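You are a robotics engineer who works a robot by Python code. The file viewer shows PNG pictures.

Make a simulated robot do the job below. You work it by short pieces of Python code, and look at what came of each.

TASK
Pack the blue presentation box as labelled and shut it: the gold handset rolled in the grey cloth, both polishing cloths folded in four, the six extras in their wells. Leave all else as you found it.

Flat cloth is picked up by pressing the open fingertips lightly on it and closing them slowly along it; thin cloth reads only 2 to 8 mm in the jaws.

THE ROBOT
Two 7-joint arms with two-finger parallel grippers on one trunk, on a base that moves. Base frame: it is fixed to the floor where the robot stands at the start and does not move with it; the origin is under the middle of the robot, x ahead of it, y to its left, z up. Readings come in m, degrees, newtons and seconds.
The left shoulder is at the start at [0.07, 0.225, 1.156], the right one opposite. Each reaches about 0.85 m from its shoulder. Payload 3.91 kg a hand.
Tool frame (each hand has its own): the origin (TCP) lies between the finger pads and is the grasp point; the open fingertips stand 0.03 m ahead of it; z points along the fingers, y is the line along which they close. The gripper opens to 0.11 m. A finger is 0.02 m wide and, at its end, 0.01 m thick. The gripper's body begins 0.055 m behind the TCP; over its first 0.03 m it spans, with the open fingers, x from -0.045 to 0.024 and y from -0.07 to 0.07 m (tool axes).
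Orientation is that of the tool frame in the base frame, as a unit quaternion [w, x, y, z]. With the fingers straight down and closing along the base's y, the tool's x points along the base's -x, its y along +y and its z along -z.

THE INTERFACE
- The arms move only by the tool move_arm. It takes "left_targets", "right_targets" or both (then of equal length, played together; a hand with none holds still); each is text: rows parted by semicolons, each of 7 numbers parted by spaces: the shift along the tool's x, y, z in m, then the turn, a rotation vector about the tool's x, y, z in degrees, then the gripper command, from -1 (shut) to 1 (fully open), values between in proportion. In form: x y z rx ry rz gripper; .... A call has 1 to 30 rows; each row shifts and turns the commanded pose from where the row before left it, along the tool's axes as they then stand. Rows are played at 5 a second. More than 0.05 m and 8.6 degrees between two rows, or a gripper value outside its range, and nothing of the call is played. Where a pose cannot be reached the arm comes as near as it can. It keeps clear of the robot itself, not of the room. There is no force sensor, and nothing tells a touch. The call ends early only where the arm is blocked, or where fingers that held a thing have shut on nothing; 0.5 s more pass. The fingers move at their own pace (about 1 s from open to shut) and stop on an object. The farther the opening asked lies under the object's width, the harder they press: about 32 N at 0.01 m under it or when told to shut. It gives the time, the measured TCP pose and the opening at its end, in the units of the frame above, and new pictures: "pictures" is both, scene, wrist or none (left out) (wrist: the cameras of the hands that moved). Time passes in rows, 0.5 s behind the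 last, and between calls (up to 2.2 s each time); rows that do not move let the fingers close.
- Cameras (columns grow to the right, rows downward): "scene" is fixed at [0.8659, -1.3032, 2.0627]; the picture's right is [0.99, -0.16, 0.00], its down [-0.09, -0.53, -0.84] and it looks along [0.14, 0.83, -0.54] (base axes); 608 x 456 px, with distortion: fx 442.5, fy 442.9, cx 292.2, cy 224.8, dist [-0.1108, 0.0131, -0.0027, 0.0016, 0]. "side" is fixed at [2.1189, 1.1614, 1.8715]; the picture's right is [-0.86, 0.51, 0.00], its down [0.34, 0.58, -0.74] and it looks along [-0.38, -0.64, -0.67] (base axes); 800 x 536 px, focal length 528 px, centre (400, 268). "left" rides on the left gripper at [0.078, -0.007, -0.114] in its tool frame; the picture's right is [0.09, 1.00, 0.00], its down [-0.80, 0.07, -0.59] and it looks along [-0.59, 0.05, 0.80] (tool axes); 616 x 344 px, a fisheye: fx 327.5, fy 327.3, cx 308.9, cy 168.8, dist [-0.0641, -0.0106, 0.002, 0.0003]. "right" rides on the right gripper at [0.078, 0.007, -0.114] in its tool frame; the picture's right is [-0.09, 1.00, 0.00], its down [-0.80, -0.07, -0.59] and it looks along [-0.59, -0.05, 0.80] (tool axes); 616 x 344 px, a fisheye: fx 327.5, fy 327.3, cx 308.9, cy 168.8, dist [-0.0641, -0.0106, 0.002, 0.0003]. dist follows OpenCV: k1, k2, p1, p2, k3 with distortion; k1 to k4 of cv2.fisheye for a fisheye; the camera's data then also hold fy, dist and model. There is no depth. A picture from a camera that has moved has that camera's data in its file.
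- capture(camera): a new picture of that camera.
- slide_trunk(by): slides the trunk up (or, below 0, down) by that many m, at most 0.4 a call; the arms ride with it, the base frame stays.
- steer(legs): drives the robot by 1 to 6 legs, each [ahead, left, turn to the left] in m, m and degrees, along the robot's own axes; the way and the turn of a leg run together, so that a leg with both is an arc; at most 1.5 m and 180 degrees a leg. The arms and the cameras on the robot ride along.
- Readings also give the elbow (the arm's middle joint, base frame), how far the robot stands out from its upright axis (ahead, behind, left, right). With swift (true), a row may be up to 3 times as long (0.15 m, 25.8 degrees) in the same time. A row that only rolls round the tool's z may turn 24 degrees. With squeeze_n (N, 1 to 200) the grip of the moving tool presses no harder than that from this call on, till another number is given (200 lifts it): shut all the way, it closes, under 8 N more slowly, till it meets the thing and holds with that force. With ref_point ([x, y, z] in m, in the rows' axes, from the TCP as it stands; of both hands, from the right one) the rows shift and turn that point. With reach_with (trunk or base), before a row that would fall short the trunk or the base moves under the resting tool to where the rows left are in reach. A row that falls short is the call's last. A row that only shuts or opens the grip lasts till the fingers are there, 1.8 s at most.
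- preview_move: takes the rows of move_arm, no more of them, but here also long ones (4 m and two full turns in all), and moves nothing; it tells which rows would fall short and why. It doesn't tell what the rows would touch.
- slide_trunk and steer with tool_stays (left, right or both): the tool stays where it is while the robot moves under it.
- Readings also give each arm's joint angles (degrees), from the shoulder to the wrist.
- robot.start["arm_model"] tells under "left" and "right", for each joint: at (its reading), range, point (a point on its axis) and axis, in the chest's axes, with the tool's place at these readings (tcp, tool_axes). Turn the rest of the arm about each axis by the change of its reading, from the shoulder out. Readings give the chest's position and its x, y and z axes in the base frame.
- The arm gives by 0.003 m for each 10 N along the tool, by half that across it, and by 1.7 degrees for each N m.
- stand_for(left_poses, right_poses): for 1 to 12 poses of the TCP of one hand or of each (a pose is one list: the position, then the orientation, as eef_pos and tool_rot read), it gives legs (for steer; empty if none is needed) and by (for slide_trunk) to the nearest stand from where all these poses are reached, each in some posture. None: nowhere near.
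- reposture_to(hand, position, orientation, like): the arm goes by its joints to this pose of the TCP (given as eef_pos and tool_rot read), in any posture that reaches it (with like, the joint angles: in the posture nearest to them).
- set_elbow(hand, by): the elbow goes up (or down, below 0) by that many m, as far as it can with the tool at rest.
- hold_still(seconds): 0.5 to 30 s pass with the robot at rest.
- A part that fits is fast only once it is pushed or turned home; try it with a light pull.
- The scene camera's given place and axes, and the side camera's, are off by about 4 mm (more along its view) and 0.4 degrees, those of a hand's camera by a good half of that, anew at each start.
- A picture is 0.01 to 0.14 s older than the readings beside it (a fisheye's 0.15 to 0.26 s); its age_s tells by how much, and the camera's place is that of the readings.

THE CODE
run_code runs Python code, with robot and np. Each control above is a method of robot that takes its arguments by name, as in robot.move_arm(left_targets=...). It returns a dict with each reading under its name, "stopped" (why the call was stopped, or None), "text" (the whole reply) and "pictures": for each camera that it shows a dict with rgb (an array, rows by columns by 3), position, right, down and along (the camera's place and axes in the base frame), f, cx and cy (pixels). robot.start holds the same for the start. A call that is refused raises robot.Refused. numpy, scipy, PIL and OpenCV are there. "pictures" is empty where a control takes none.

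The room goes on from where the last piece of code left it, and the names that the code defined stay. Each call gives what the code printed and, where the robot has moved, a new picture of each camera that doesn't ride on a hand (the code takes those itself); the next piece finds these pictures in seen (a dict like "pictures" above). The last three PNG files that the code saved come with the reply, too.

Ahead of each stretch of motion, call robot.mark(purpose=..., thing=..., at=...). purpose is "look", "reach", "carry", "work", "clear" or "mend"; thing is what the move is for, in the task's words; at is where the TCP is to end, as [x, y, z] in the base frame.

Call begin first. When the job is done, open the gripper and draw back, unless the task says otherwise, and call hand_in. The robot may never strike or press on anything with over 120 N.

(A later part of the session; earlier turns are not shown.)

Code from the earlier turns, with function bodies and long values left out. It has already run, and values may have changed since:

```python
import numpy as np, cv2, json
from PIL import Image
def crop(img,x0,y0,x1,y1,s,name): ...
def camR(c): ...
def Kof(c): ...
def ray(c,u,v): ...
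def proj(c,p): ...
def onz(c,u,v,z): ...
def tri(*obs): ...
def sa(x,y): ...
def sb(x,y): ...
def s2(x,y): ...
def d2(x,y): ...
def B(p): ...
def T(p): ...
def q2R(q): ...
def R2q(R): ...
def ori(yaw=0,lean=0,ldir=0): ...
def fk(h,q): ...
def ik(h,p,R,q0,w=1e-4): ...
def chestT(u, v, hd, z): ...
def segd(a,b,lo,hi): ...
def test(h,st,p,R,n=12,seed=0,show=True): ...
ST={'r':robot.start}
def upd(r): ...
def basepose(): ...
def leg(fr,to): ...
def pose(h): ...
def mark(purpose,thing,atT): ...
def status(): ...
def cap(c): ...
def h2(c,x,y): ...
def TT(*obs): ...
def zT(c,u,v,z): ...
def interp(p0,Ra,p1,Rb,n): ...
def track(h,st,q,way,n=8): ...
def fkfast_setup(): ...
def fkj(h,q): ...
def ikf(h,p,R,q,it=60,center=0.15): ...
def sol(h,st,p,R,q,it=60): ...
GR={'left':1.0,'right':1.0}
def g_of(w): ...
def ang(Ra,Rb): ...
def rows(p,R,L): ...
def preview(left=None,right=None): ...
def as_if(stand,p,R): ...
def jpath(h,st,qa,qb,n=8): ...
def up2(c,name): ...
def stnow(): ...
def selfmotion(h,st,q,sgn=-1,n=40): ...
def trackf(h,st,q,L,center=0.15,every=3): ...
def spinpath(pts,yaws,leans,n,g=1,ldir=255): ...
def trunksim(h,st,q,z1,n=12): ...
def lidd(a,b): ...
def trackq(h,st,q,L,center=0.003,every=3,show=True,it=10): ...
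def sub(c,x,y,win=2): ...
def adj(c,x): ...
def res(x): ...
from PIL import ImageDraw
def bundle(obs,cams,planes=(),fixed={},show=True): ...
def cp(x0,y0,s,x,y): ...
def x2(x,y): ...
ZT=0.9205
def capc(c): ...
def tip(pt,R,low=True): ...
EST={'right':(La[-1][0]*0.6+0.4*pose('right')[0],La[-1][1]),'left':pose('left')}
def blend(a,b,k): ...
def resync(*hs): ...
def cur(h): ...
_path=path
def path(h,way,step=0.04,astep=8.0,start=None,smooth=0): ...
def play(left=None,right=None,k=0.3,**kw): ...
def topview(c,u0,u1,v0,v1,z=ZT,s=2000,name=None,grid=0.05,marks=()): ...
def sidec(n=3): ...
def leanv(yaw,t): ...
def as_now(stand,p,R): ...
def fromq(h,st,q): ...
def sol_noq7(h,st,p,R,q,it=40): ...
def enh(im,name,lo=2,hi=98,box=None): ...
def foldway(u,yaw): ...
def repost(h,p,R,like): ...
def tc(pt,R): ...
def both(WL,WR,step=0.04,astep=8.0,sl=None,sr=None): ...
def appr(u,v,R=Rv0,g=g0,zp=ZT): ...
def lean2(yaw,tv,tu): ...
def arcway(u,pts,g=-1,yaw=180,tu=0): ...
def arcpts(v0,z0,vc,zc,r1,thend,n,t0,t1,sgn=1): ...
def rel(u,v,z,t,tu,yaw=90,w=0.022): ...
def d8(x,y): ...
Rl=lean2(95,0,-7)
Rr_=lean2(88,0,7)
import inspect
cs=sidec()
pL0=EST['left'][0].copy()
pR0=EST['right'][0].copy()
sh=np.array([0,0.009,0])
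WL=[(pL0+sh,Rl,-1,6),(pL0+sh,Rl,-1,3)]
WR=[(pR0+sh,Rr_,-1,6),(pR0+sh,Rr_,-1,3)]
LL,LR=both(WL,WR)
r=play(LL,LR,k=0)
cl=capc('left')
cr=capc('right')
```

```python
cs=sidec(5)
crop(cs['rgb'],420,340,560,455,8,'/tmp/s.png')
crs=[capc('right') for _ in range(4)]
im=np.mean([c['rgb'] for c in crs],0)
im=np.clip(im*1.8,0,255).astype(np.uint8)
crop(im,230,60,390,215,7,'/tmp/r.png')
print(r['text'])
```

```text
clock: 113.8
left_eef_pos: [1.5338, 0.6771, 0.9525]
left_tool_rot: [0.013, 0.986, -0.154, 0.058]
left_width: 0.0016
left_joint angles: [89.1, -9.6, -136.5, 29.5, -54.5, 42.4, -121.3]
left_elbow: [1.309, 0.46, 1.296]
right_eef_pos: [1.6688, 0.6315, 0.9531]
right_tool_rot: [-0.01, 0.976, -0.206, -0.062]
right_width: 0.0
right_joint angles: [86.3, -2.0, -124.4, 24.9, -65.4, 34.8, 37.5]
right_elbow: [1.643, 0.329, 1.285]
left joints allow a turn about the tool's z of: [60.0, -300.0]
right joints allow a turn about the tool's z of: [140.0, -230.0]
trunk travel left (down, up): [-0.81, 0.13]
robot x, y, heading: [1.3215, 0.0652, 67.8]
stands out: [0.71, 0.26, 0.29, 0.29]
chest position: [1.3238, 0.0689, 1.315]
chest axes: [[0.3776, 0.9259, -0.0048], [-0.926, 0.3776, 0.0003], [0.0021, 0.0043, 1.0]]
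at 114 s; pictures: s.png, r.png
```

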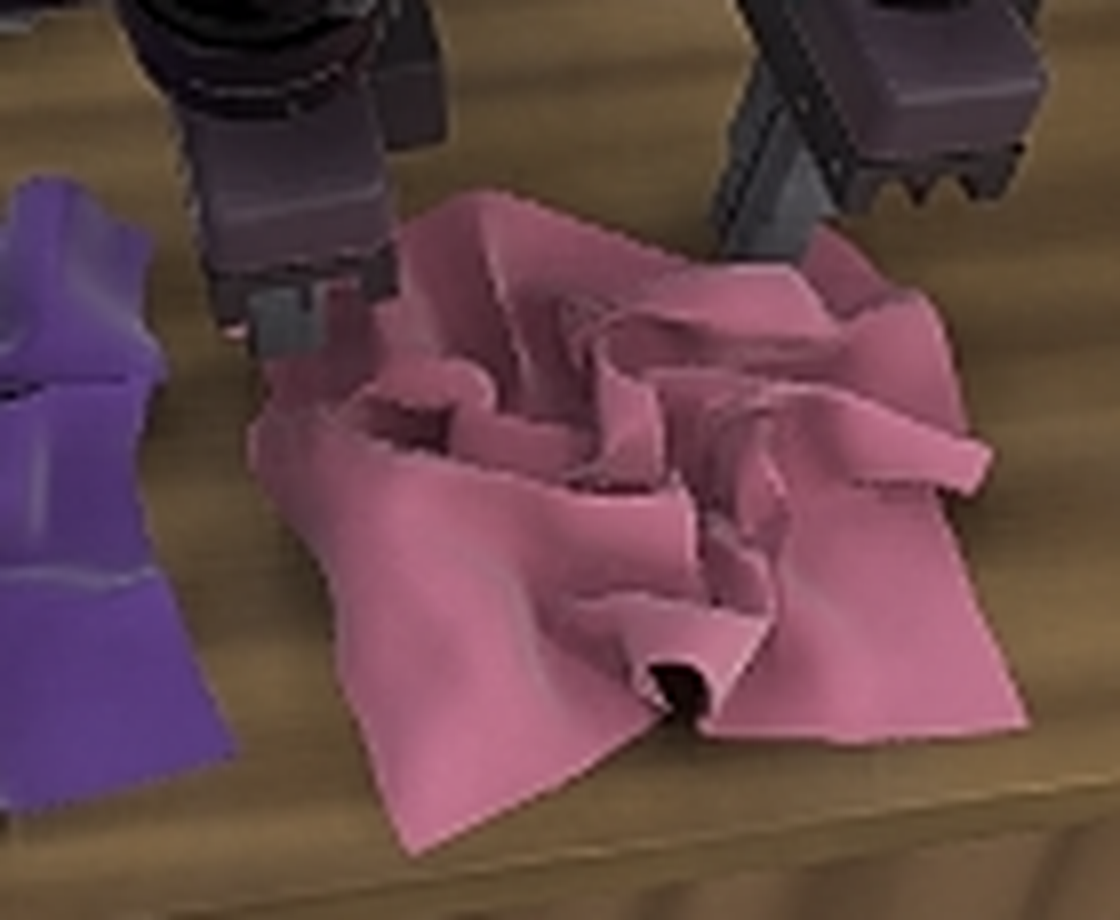

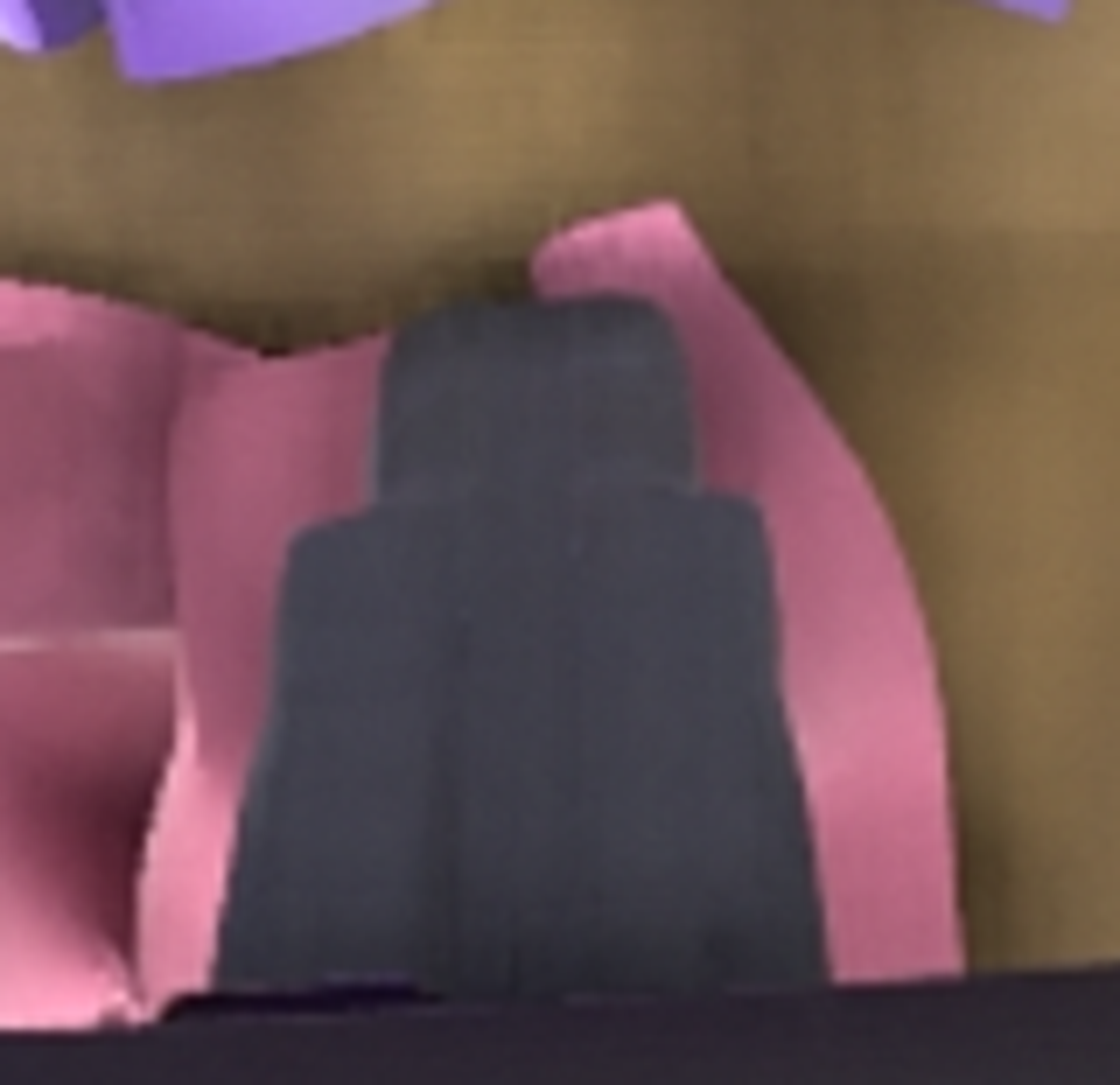

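```python
pL0=EST['left'][0].copy(); pR0=EST['right'][0].copy()
dz=np.array([0,-0.005,0.025])
LL,LR=both([(pL0+dz,Rl,-1,2),(pL0+dz,Rl,-1,1)],[(pR0+dz,Rr_,-1,2),(pR0+dz,Rr_,-1,1)])
mark('carry','pink polishing cloth: lift by its two corners',pR0+dz)
r=play(LL,LR,k=0.3)
cl=capc('left'); cr=capc('right')
up2(cl,'/tmp/l.png'); up2(cr,'/tmp/r.png')
cs=sidec(3)
crop(cs['rgb'],420,340,560,455,8,'/tmp/s.png')
```

```text
left at [0.1465 0.3463 0.9764] err [-0.0008  0.0008 -0.0002] 0.3deg w 0.0016 q [  94   -6 -131   38  -57   38 -121] elb [0.   0.07 1.32]
right at [0.2898 0.3543 0.9764] err [-0.0009 -0.0002 -0.0002] 0.6deg w 0.0 q [  90    4 -118   35  -68   28   39] elb [0.41 0.08 1.31]
at 116 s; pictures: scene, side, l.png, r.png, s.png
```

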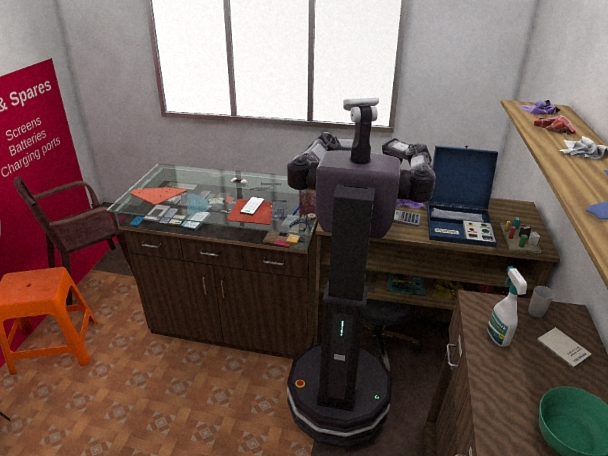

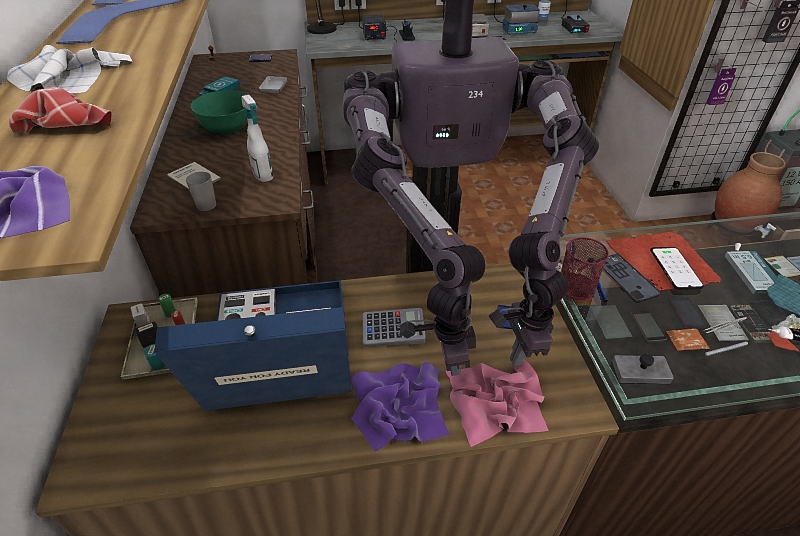

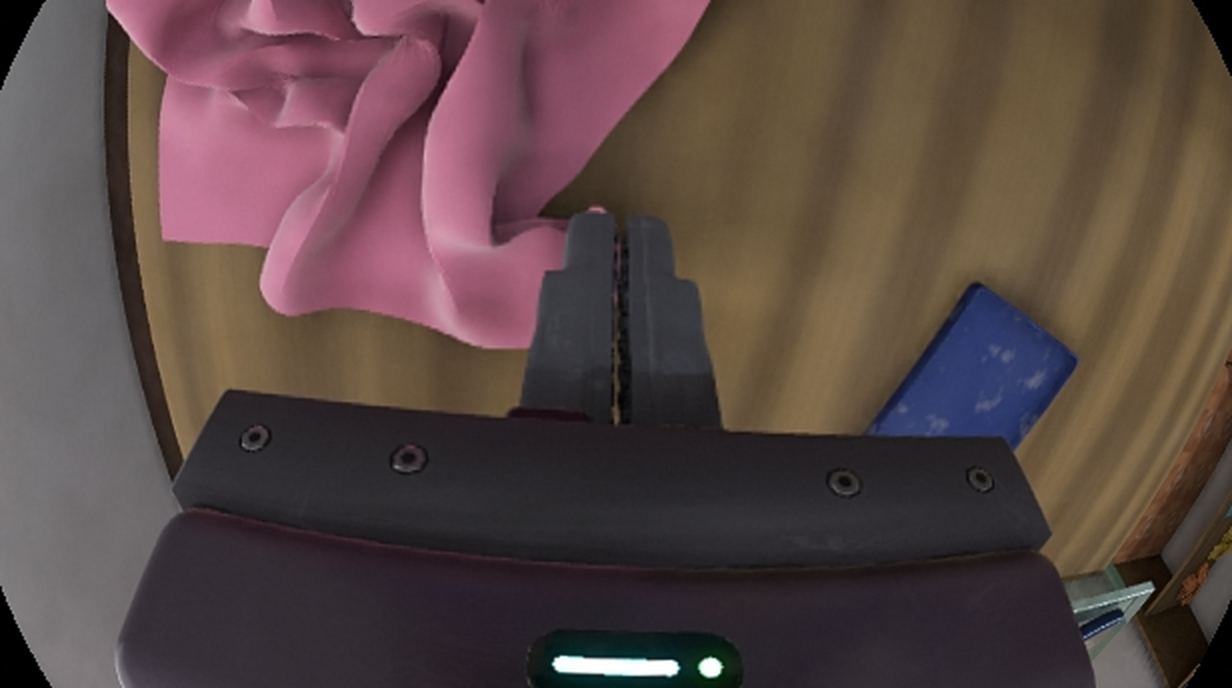

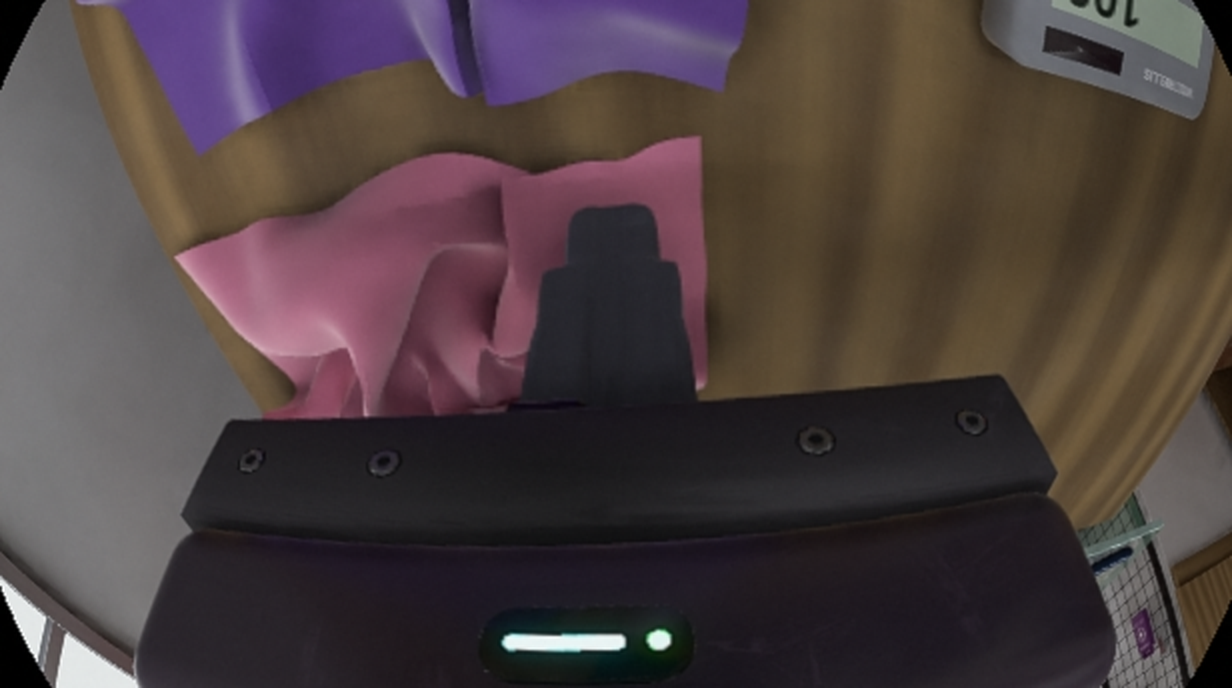

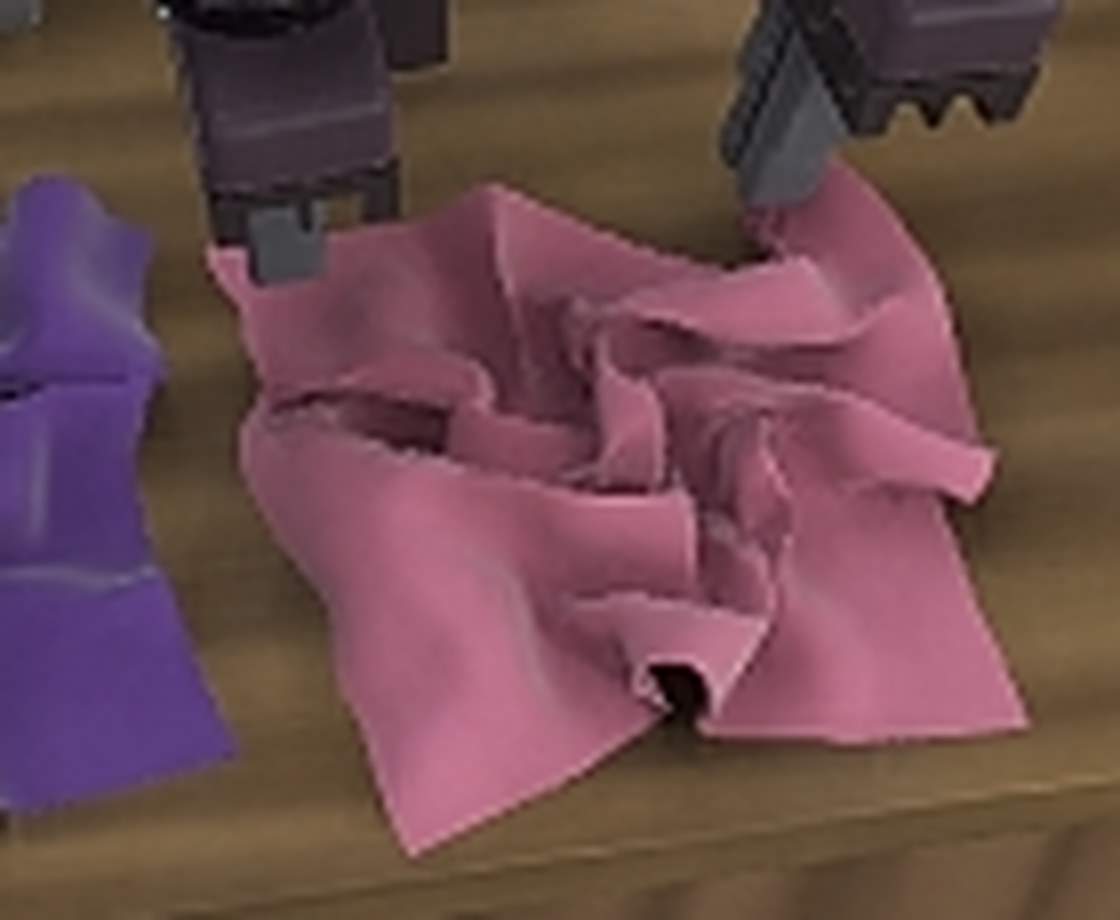

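```python
print(TT(h2(cr,700,137),(cs,*cp(420,340,8,205,252))))
for nm,(x,y) in dict(corner=(700,137),e1=(703,220),e2=(707,300),e3=(705,385),r1=(640,155),r2=(580,162),r3=(510,177)).items():
    print(nm,zT(*h2(cr,x,y),ZT+0.001).round(4), zT(*h2(cr,x,y),ZT+0.006).round(4))
print('side',zT(cs,*cp(420,340,8,205,252),ZT+0.001), zT(cs,*cp(420,340,8,400,226),ZT+0.001),zT(cs,*cp(420,340,8,492,186),ZT+0.001))
topview(cr,0.2,0.36,0.28,0.44,ZT+0.001,5000,'/tmp/r.png',grid=0.01)
topview(cs,0.2,0.36,0.28,0.44,ZT+0.001,5000,'/tmp/s.png',grid=0.01)
```

```text
(array([0.302 , 0.3306, 0.9229]), [0.0014, 0.0014])
corner [0.2998 0.3299 0.9215] [0.3023 0.3304 0.9265]
e1 [0.2725 0.3301 0.9215] [0.2758 0.3306 0.9265]
e2 [0.2415 0.3296 0.9215] [0.2458 0.3301 0.9265]
e3 [0.2007 0.3308 0.9215] [0.2063 0.3313 0.9265]
r1 [0.2958 0.3465 0.9215] [0.2984 0.3465 0.9265]
r2 [0.2955 0.363  0.9215] [0.2981 0.3624 0.9265]
r3 [0.2934 0.3831 0.9215] [0.2961 0.3819 0.9265]
side [0.3029 0.3305 0.9215] [0.2476 0.3293 0.9215] [0.219  0.3194 0.9215]
at 116 s; pictures: r.png, s.png
```

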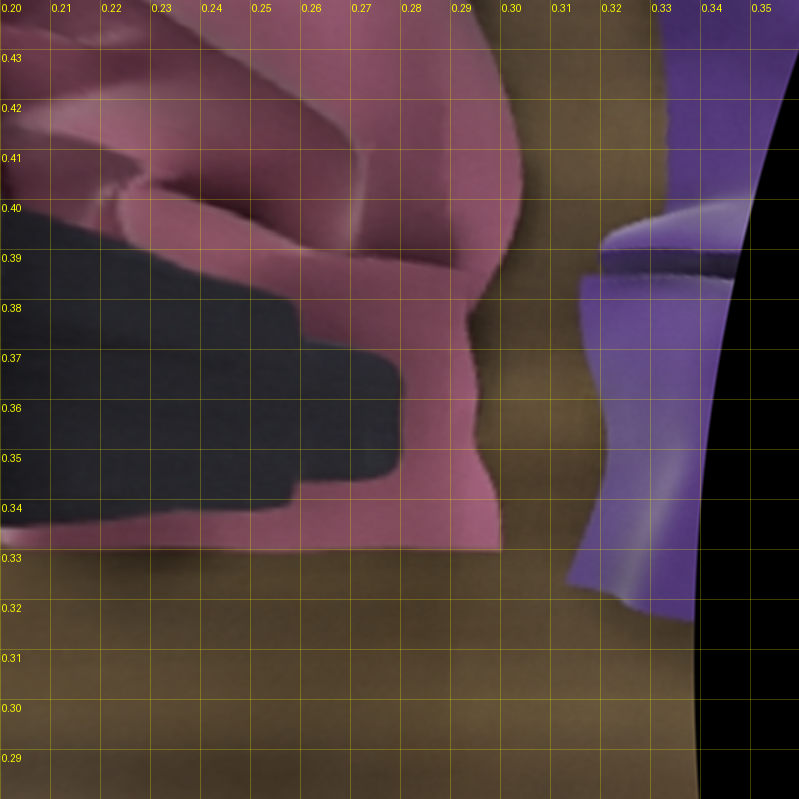

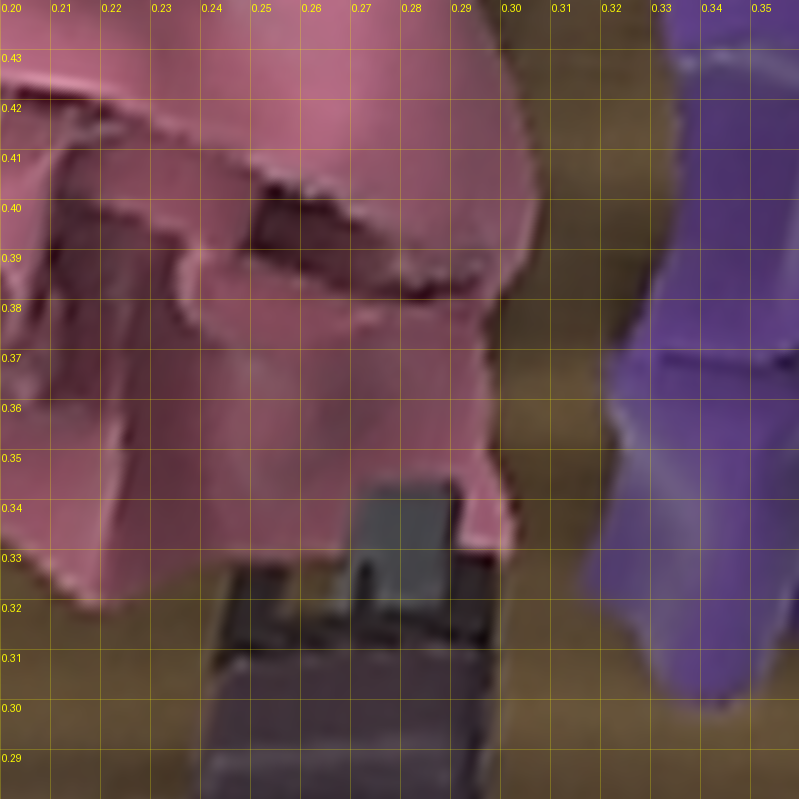

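```python
Rr_=lean2(89,0,3.5); pr=np.array([0.2865,0.3435]); g=g_of(0.035)
W=[(tc([*pr,ZT+0.022],Rr_),Rr_,g,3),(tc([*pr,ZT+0.0004],Rr_),Rr_,g,3),(None,None,None,1)]
LR=path('right',W)
pv=preview(right=LR)
if 'every row' in pv['text']:
    mark('mend','pink polishing cloth: right corner slipped, pinch again',LR[-1][0])
    r=play(right=LR,k=0)
    cr=capc('right'); up2(cr,'/tmp/r.png')
```

```text
every row is in reach
right at [0.288  0.3427 0.9528] err [-0.0003 -0.0008  0.002 ] 0.4deg w 0.0351 q [  88    4 -118   38  -68   23   41] elb [0.41 0.07 1.3 ]
at 117 s; pictures: scene, side, r.png
```

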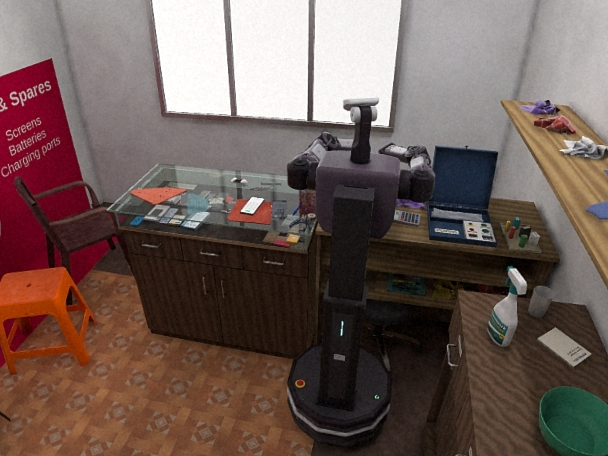

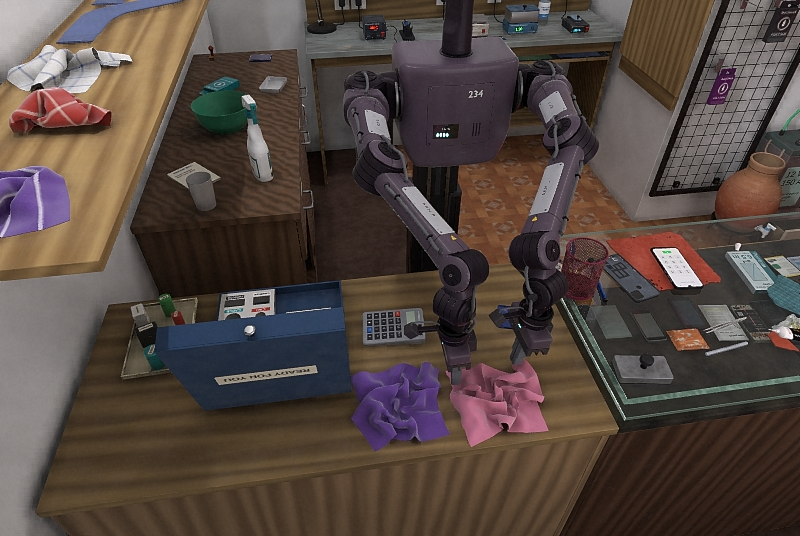

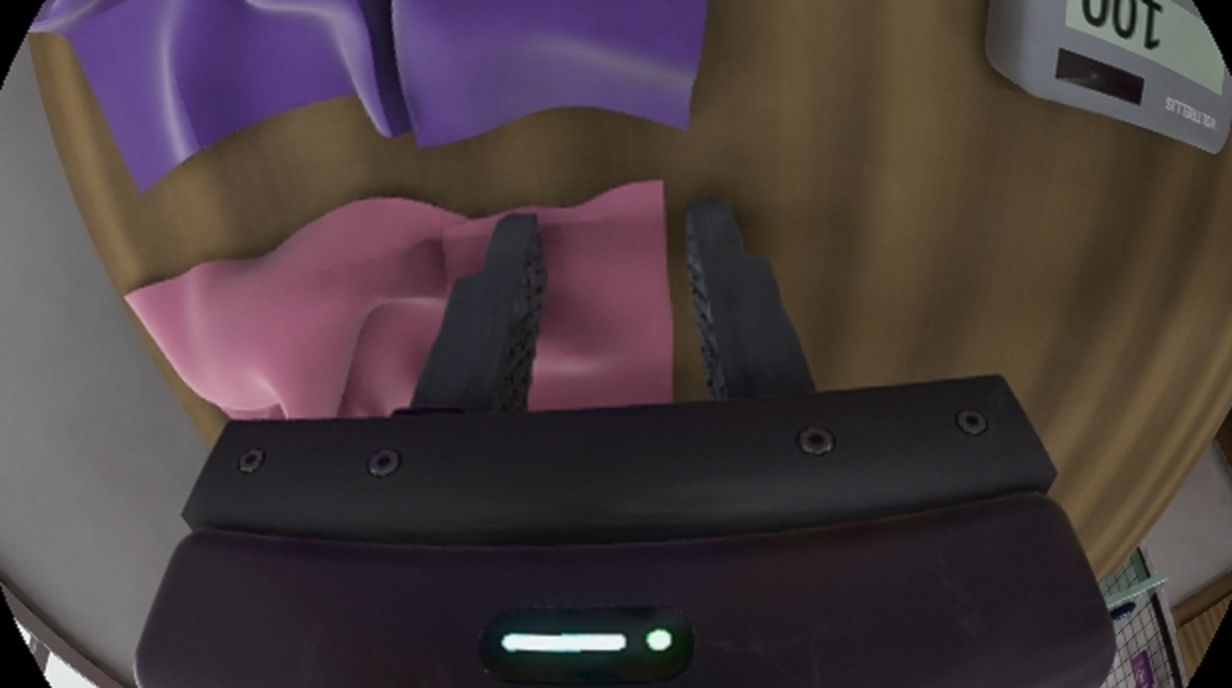

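```python
pR0=EST['right'][0].copy(); sh=np.array([0,0.010,0])
LR=path('right',[(pR0+sh,Rr_,-1,6),(pR0+sh,Rr_,-1,3)])
mark('work','pink polishing cloth: pinch its right corner',pR0+sh)
r=play(right=LR,k=0)
cr=capc('right'); up2(cr,'/tmp/r.png')
```

```text
right at [0.2883 0.3532 0.9533] err [ 0.     -0.0003  0.0025] 0.2deg w 0.002 q [  87   -2 -122   28  -68   29   38] elb [0.38 0.07 1.29]
at 119 s; pictures: scene, side, r.png
```

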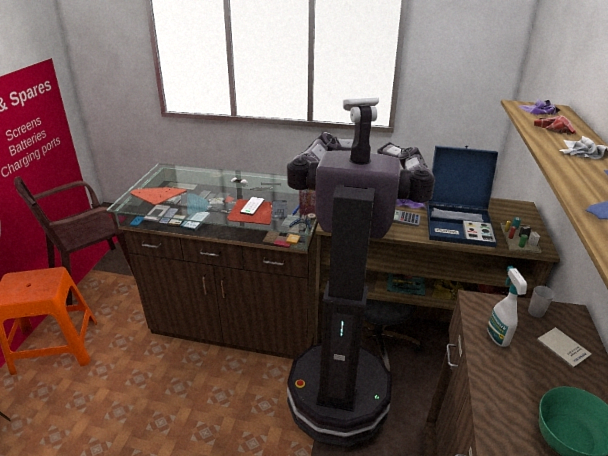

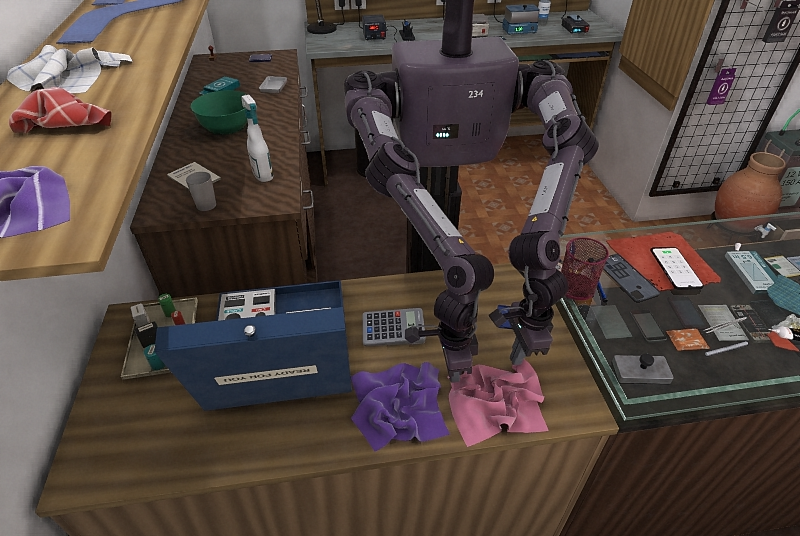

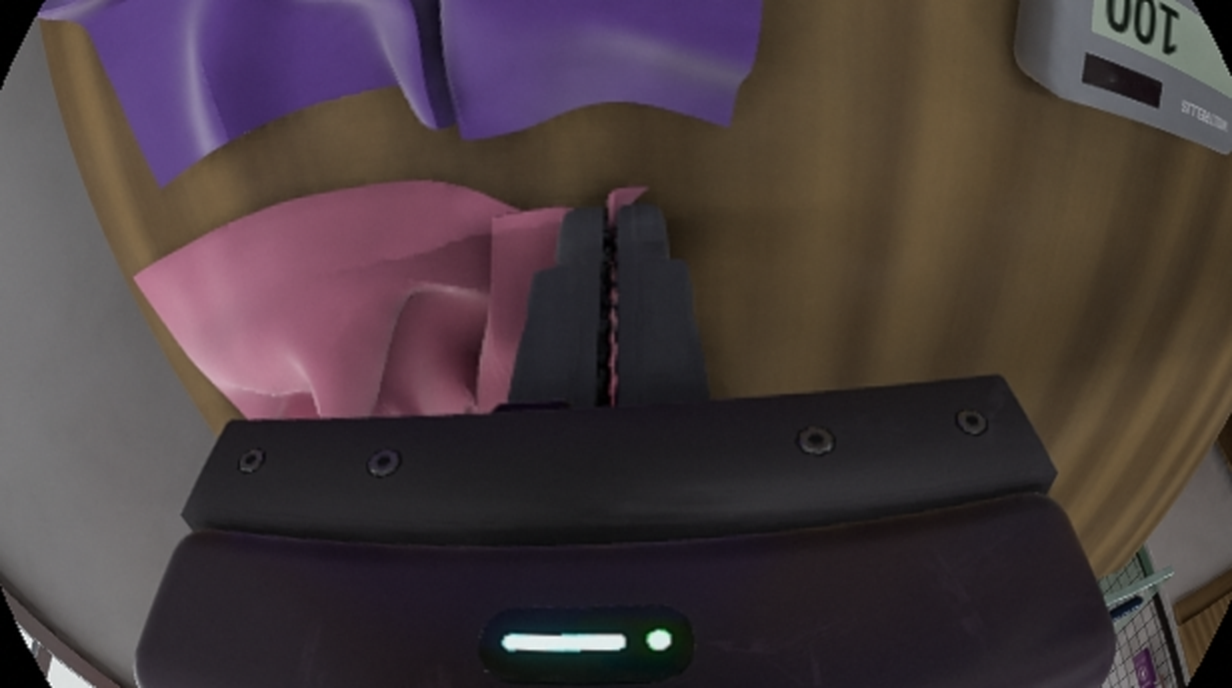

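```python
RL=lean2(90,0,-4); RR=lean2(90,0,4)
WL=[(tc([0.135,0.335,ZT+0.08],Rl),Rl,-1),(tc([0.11,0.30,ZT+0.19],RL),RL,-1),(tc([0.095,0.25,ZT+0.28],RL),RL,-1),(None,None,None,1)]
WR=[(tc([0.288,0.335,ZT+0.08],Rr_),Rr_,-1),(tc([0.288,0.30,ZT+0.19],RR),RR,-1),(tc([0.285,0.25,ZT+0.28],RR),RR,-1),(None,None,None,1)]
LL,LR=both(WL,WR,step=0.03)
print(len(LL))
pv=preview(LL,LR)
st=stnow(); print(st)
_=trackq('left',st,ST['r']['left_joint angles'],LL,center=0.04,it=14)
_=trackq('right',st,ST['r']['right_joint angles'],LR,center=0.04,it=14)
```

```text
12
every row is in reach
(np.float64(0.18471686797919423), np.float64(-0.29464176330580993), np.float64(0.19999999999998863), 1.315)
0 [0.14 0.34 0.99] 0.000 [  95.   -5. -132.   37.  -59.   40. -122.] [0.   0.07 1.33] shelf 0.67 lid 0.39
3 [0.13 0.33 1.06] 0.000 [ 104.    2. -125.   51.  -65.   36. -123.] [-0.04  0.07  1.38] shelf 0.67 lid 0.41
6 [0.11 0.3  1.14] 0.000 [ 116.    7. -124.   62.  -71.   39. -126.] [-0.06  0.05  1.44] shelf 0.67 lid 0.43
9 [0.1  0.26 1.21] 0.000 [ 126.   13. -122.   74.  -75.   42. -123.] [-0.09  0.02  1.48] shelf 0.68 lid 0.46
11 [0.09 0.25 1.23] 0.000 [ 130.   14. -123.   77.  -75.   45. -122.] [-0.1  0.   1.5] shelf 0.68 lid 0.48
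0 [0.29 0.35 0.98] 0.000 [  89.   -1. -121.   30.  -70.   29.   37.] [0.39 0.07 1.3 ] shelf 0.39 lid 0.22
3 [0.29 0.33 1.06] 0.000 [  99.    9. -113.   49.  -77.   24.   42.] [0.44 0.07 1.36] shelf 0.36 lid 0.22
6 [0.29 0.3  1.14] 0.000 [ 111.   14. -113.   61.  -81.   29.   46.] [0.46 0.05 1.41] shelf 0.32 lid 0.24
9 [0.29 0.26 1.21] 0.000 [ 122.   17. -115.   72.  -83.   36.   52.] [0.48 0.02 1.46] shelf 0.31 lid 0.28
11 [0.29 0.25 1.23] 0.000 [ 127.   17. -118.   76.  -81.   41.   54.] [0.48 0.01 1.49] shelf 0.31 lid 0.30
at 119 s; pictures: scene, side
```

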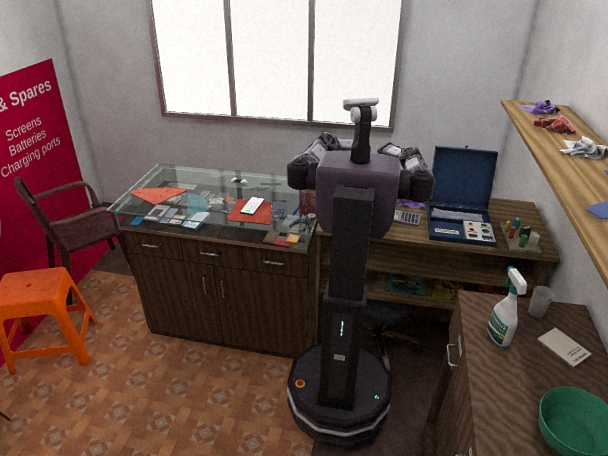

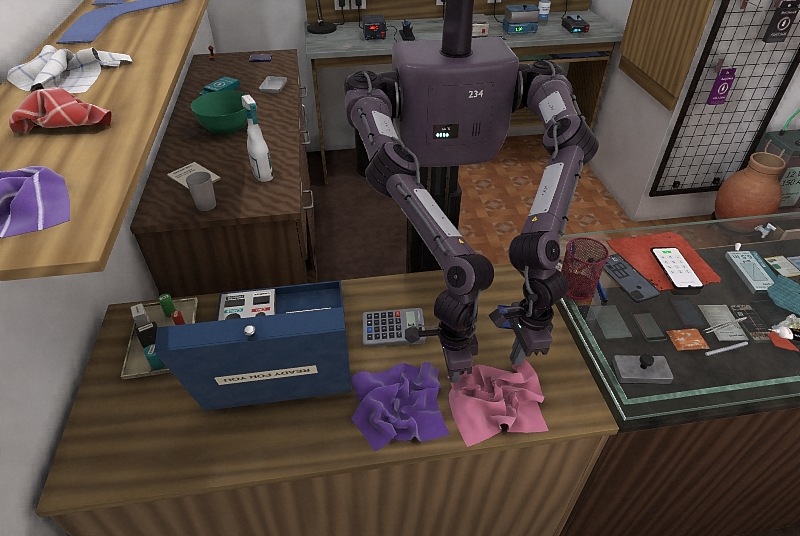

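```python
mark('carry','pink polishing cloth: lift and spread it',LR[-1][0])
r=play(LL,LR,k=0.5)
cl=capc('left'); cr=capc('right')
up2(cl,'/tmp/l.png'); up2(cr,'/tmp/r.png')
cs=sidec(3)
crop(cs['rgb'],410,230,630,450,5,'/tmp/s.png')
```

```text
left at [0.0924 0.2498 1.2302] err [-0.0005 -0.0002 -0.0002] 0.4deg w 0.0016 q [ 132   15 -124   80  -73   46 -120] elb [-0.1 -0.   1.5]
right at [0.2866 0.2492 1.23  ] err [-0.0005 -0.0008 -0.0004] 0.1deg w 0.002 q [ 132   17 -124   81  -74   44   59] elb [ 0.48 -0.    1.5 ]
at 124 s; pictures: scene, side, l.png, r.png, s.png
```

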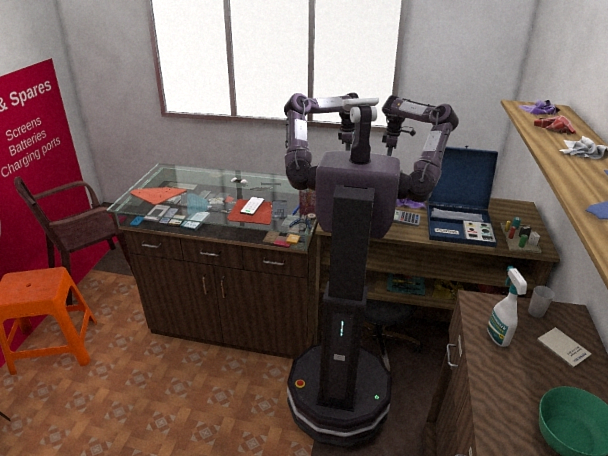

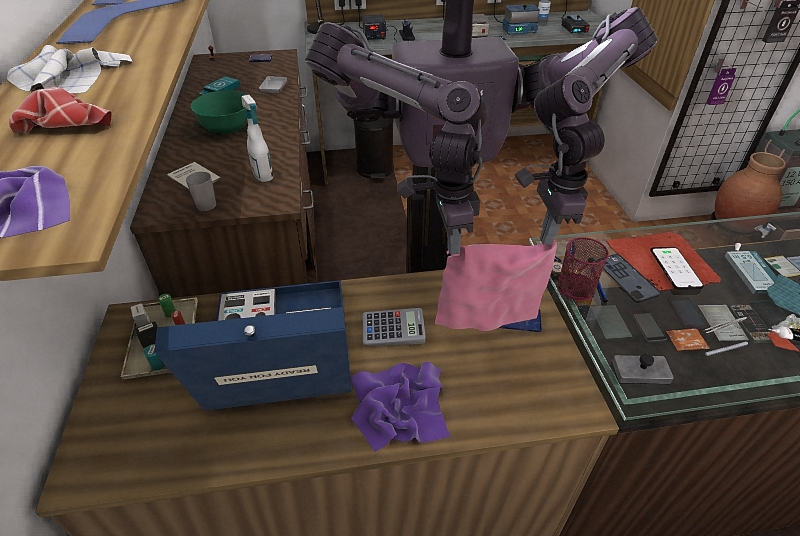

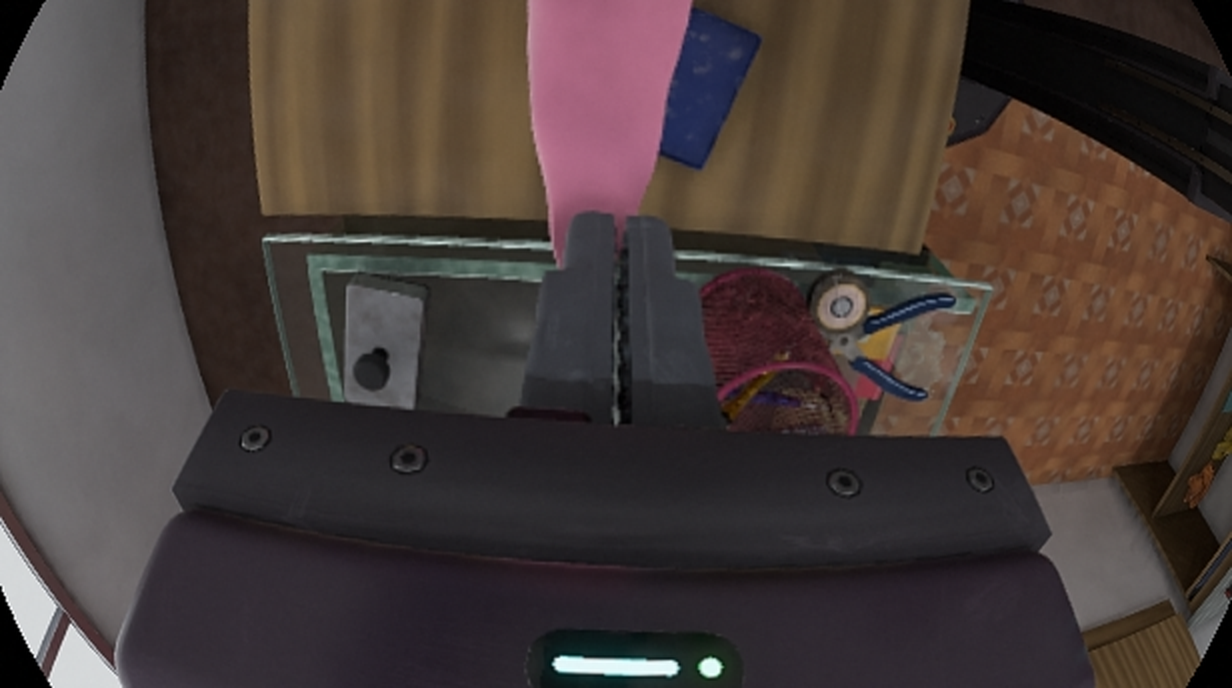

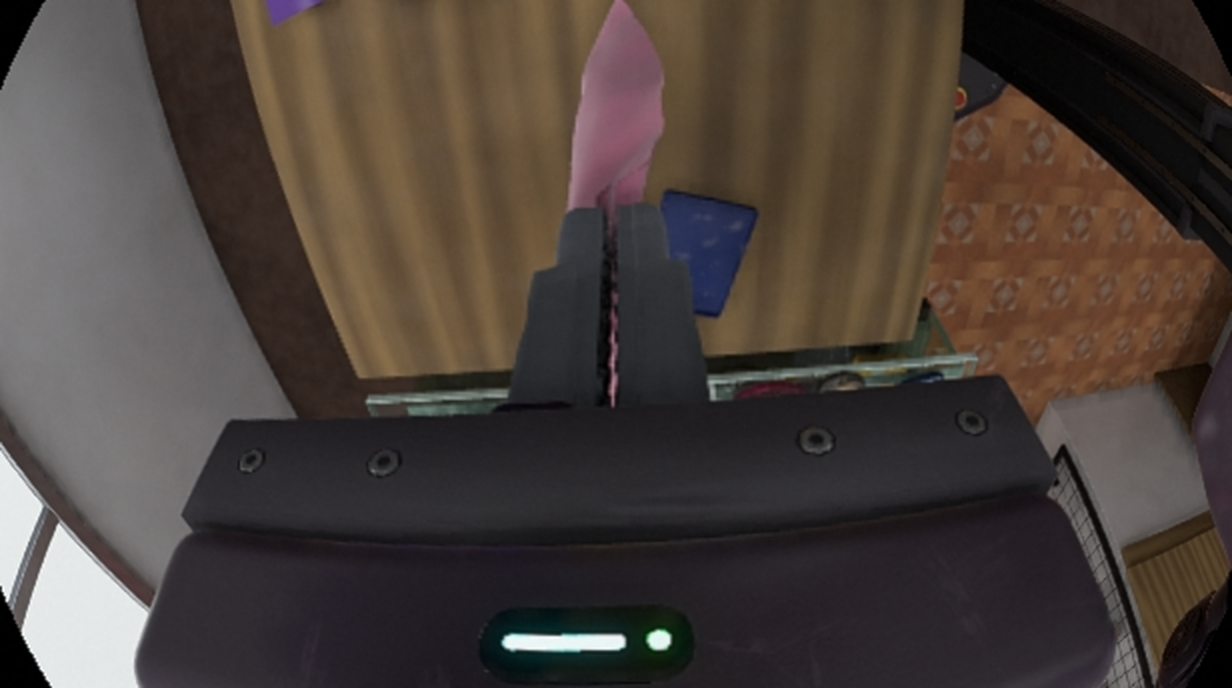

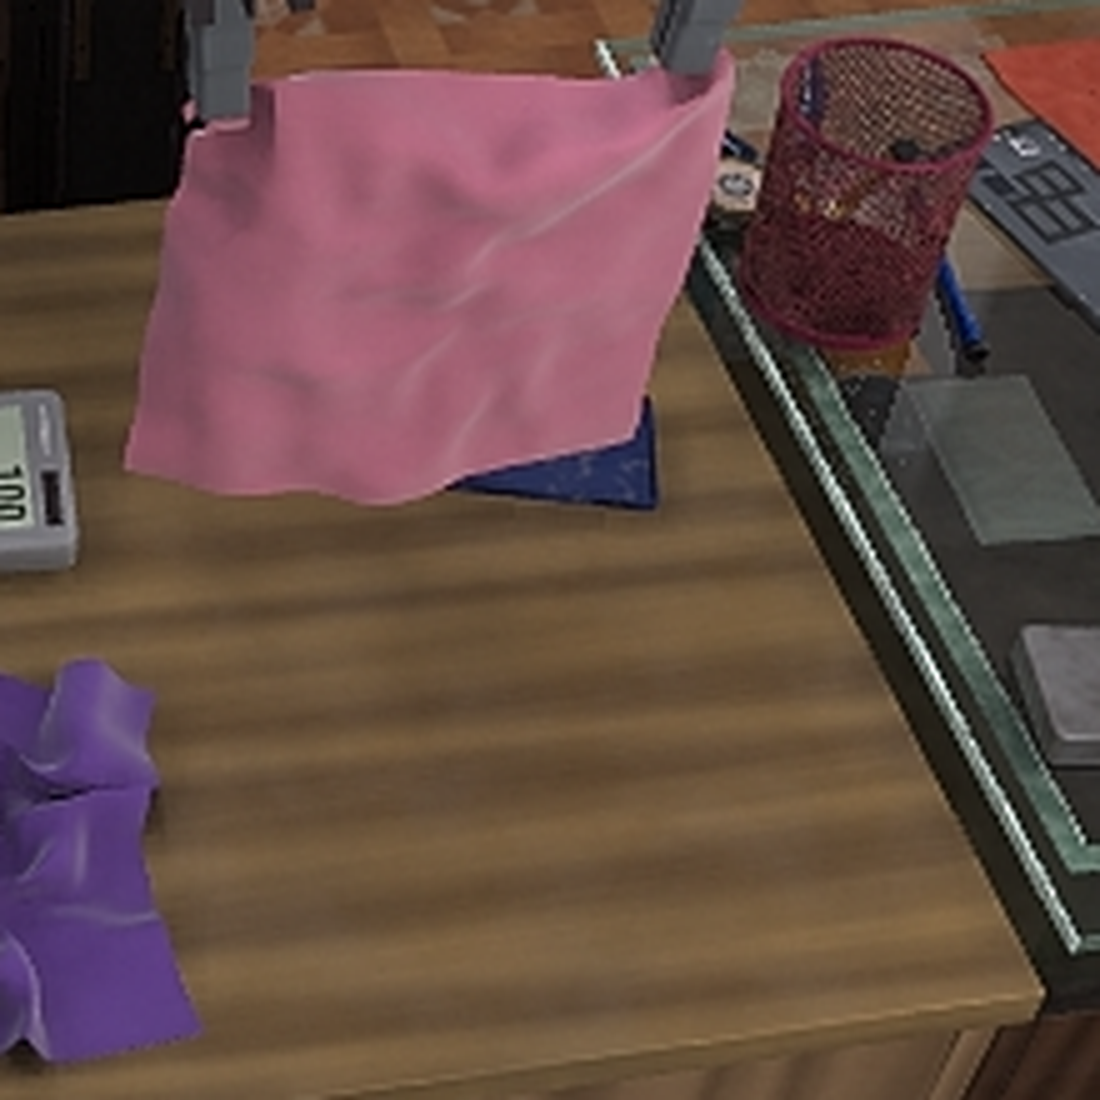

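```python
def frontview(c,u0,u1,z0,z1,v,s=2500,name=None,grid=0.02):
    W,H=int((u1-u0)*s),int((z1-z0)*s); uu,zz=np.meshgrid(u0+(np.arange(W)+.5)/s,z1-(np.arange(H)+.5)/s)
    px=proj(c,B(np.c_[uu.ravel(),np.full(uu.size,v),zz.ravel()])).reshape(H,W,2).astype(np.float32)
    im=cv2.remap(c['rgb'],px[...,0],px[...,1],cv2.INTER_CUBIC)
    if name:
        I=Image.fromarray(im); d=ImageDraw.Draw(I,'RGBA')
        for u in np.arange(np.ceil(u0/grid-1e-6)*grid,u1,grid): d.line([((u-u0)*s,0),((u-u0)*s,H)],fill=(255,255,0,60)); d.text(((u-u0)*s+2,2),'%.2f'%u,fill='yellow')
        for z in np.arange(np.ceil(z0/grid-1e-6)*grid,z1,grid): d.line([(0,(z1-z)*s),(W,(z1-z)*s)],fill=(255,255,0,60)); d.text((2,(z1-z)*s+2),'%.2f'%z,fill='yellow')
        I.save(name)
    return im
frontview(cs,0.0,0.38,0.92,1.26,0.25,2800,'/tmp/f.png')
print(TT(h2(cr,620,0),(cs,*cp(410,230,5,124,470))))
```

```text
(array([0.3102, 0.2456, 0.9856]), [0.0037, 0.0037])
at 124 s; pictures: f.png
```

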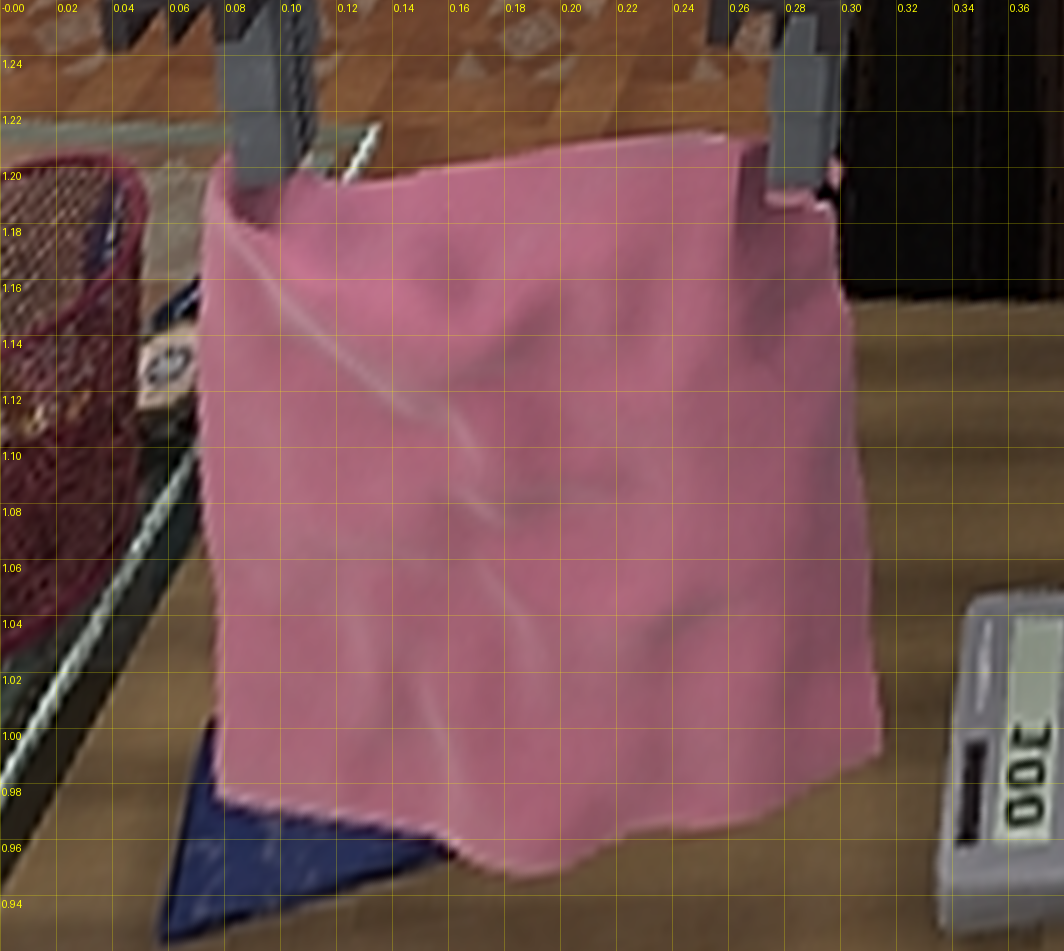

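```python
uL,uR=0.083,0.295
pts=[(0.225,0.27,0),(0.195,0.252,0),(0.168,0.233,0),(0.143,0.216,0),(0.118,0.202,0),(0.093,0.187,0),(0.068,0.170,1),(0.044,0.152,2),(0.022,0.133,3),(0.003,0.115,4),(-0.008,0.104,5),(-0.008,0.104,5)]
pts=[(v,ZT+h,t) for v,h,t in pts]
WL=arcway(uL,pts,-1,90,-4); WR=arcway(uR,pts,-1,90,4)
for i,f in enumerate((0.35,0.7)):
    WL[i][0][0]+= (1-f)*(0.095-uL); WR[i][0][0]+=(1-f)*(0.285-uR)
LL,LR=both(WL,WR)
pv=preview(LL,LR)
st=stnow()
_=trackq('left',st,ST['r']['left_joint angles'],LL,center=0.04,it=14)
_=trackq('right',st,ST['r']['right_joint angles'],LR,center=0.04,it=14)
```

```text
every row is in reach
0 [0.09 0.22 1.22] 0.000 [ 132.   18. -123.   86.  -72.   43. -116.] [-0.12 -0.01  1.5 ] shelf 0.69 lid 0.49
3 [0.08 0.14 1.17] 0.000 [ 130.   31. -118.  110.  -69.   31. -102.] [-0.18 -0.02  1.48] shelf 0.72 lid 0.52
6 [0.08 0.07 1.12] 0.000 [ 126.   36. -115.  127.  -67.   23.  -91.] [-0.2  -0.02  1.46] shelf 0.73 lid 0.55
9 [0.08 0.01 1.07] 0.000 [ 118.   37. -115.  136.  -64.   14.  -83.] [-0.21 -0.01  1.43] shelf 0.73 lid 0.57
11 [ 0.08 -0.01  1.05] 0.000 [ 115.   37. -115.  137.  -65.   12.  -83.] [-0.21 -0.    1.41] shelf 0.73 lid 0.58
0 [0.29 0.22 1.22] 0.000 [ 132.   20. -122.   87.  -73.   42.   62.] [ 0.5  -0.01  1.5 ] shelf 0.29 lid 0.31
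3 [0.3  0.14 1.17] 0.000 [ 130.   33. -117.  111.  -70.   31.   77.] [ 0.56 -0.02  1.48] shelf 0.23 lid 0.34
6 [0.3  0.07 1.12] 0.000 [ 126.   38. -115.  127.  -68.   23.   88.] [ 0.58 -0.02  1.45] shelf 0.21 lid 0.38
9 [0.3  0.01 1.07] 0.000 [ 118.   40. -115.  137.  -66.   13.   96.] [ 0.59 -0.01  1.42] shelf 0.20 lid 0.42
11 [ 0.3  -0.01  1.05] 0.000 [ 115.   40. -115.  138.  -66.   11.   96.] [ 0.59 -0.    1.41] shelf 0.20 lid 0.42
at 124 s; pictures: scene, side
```

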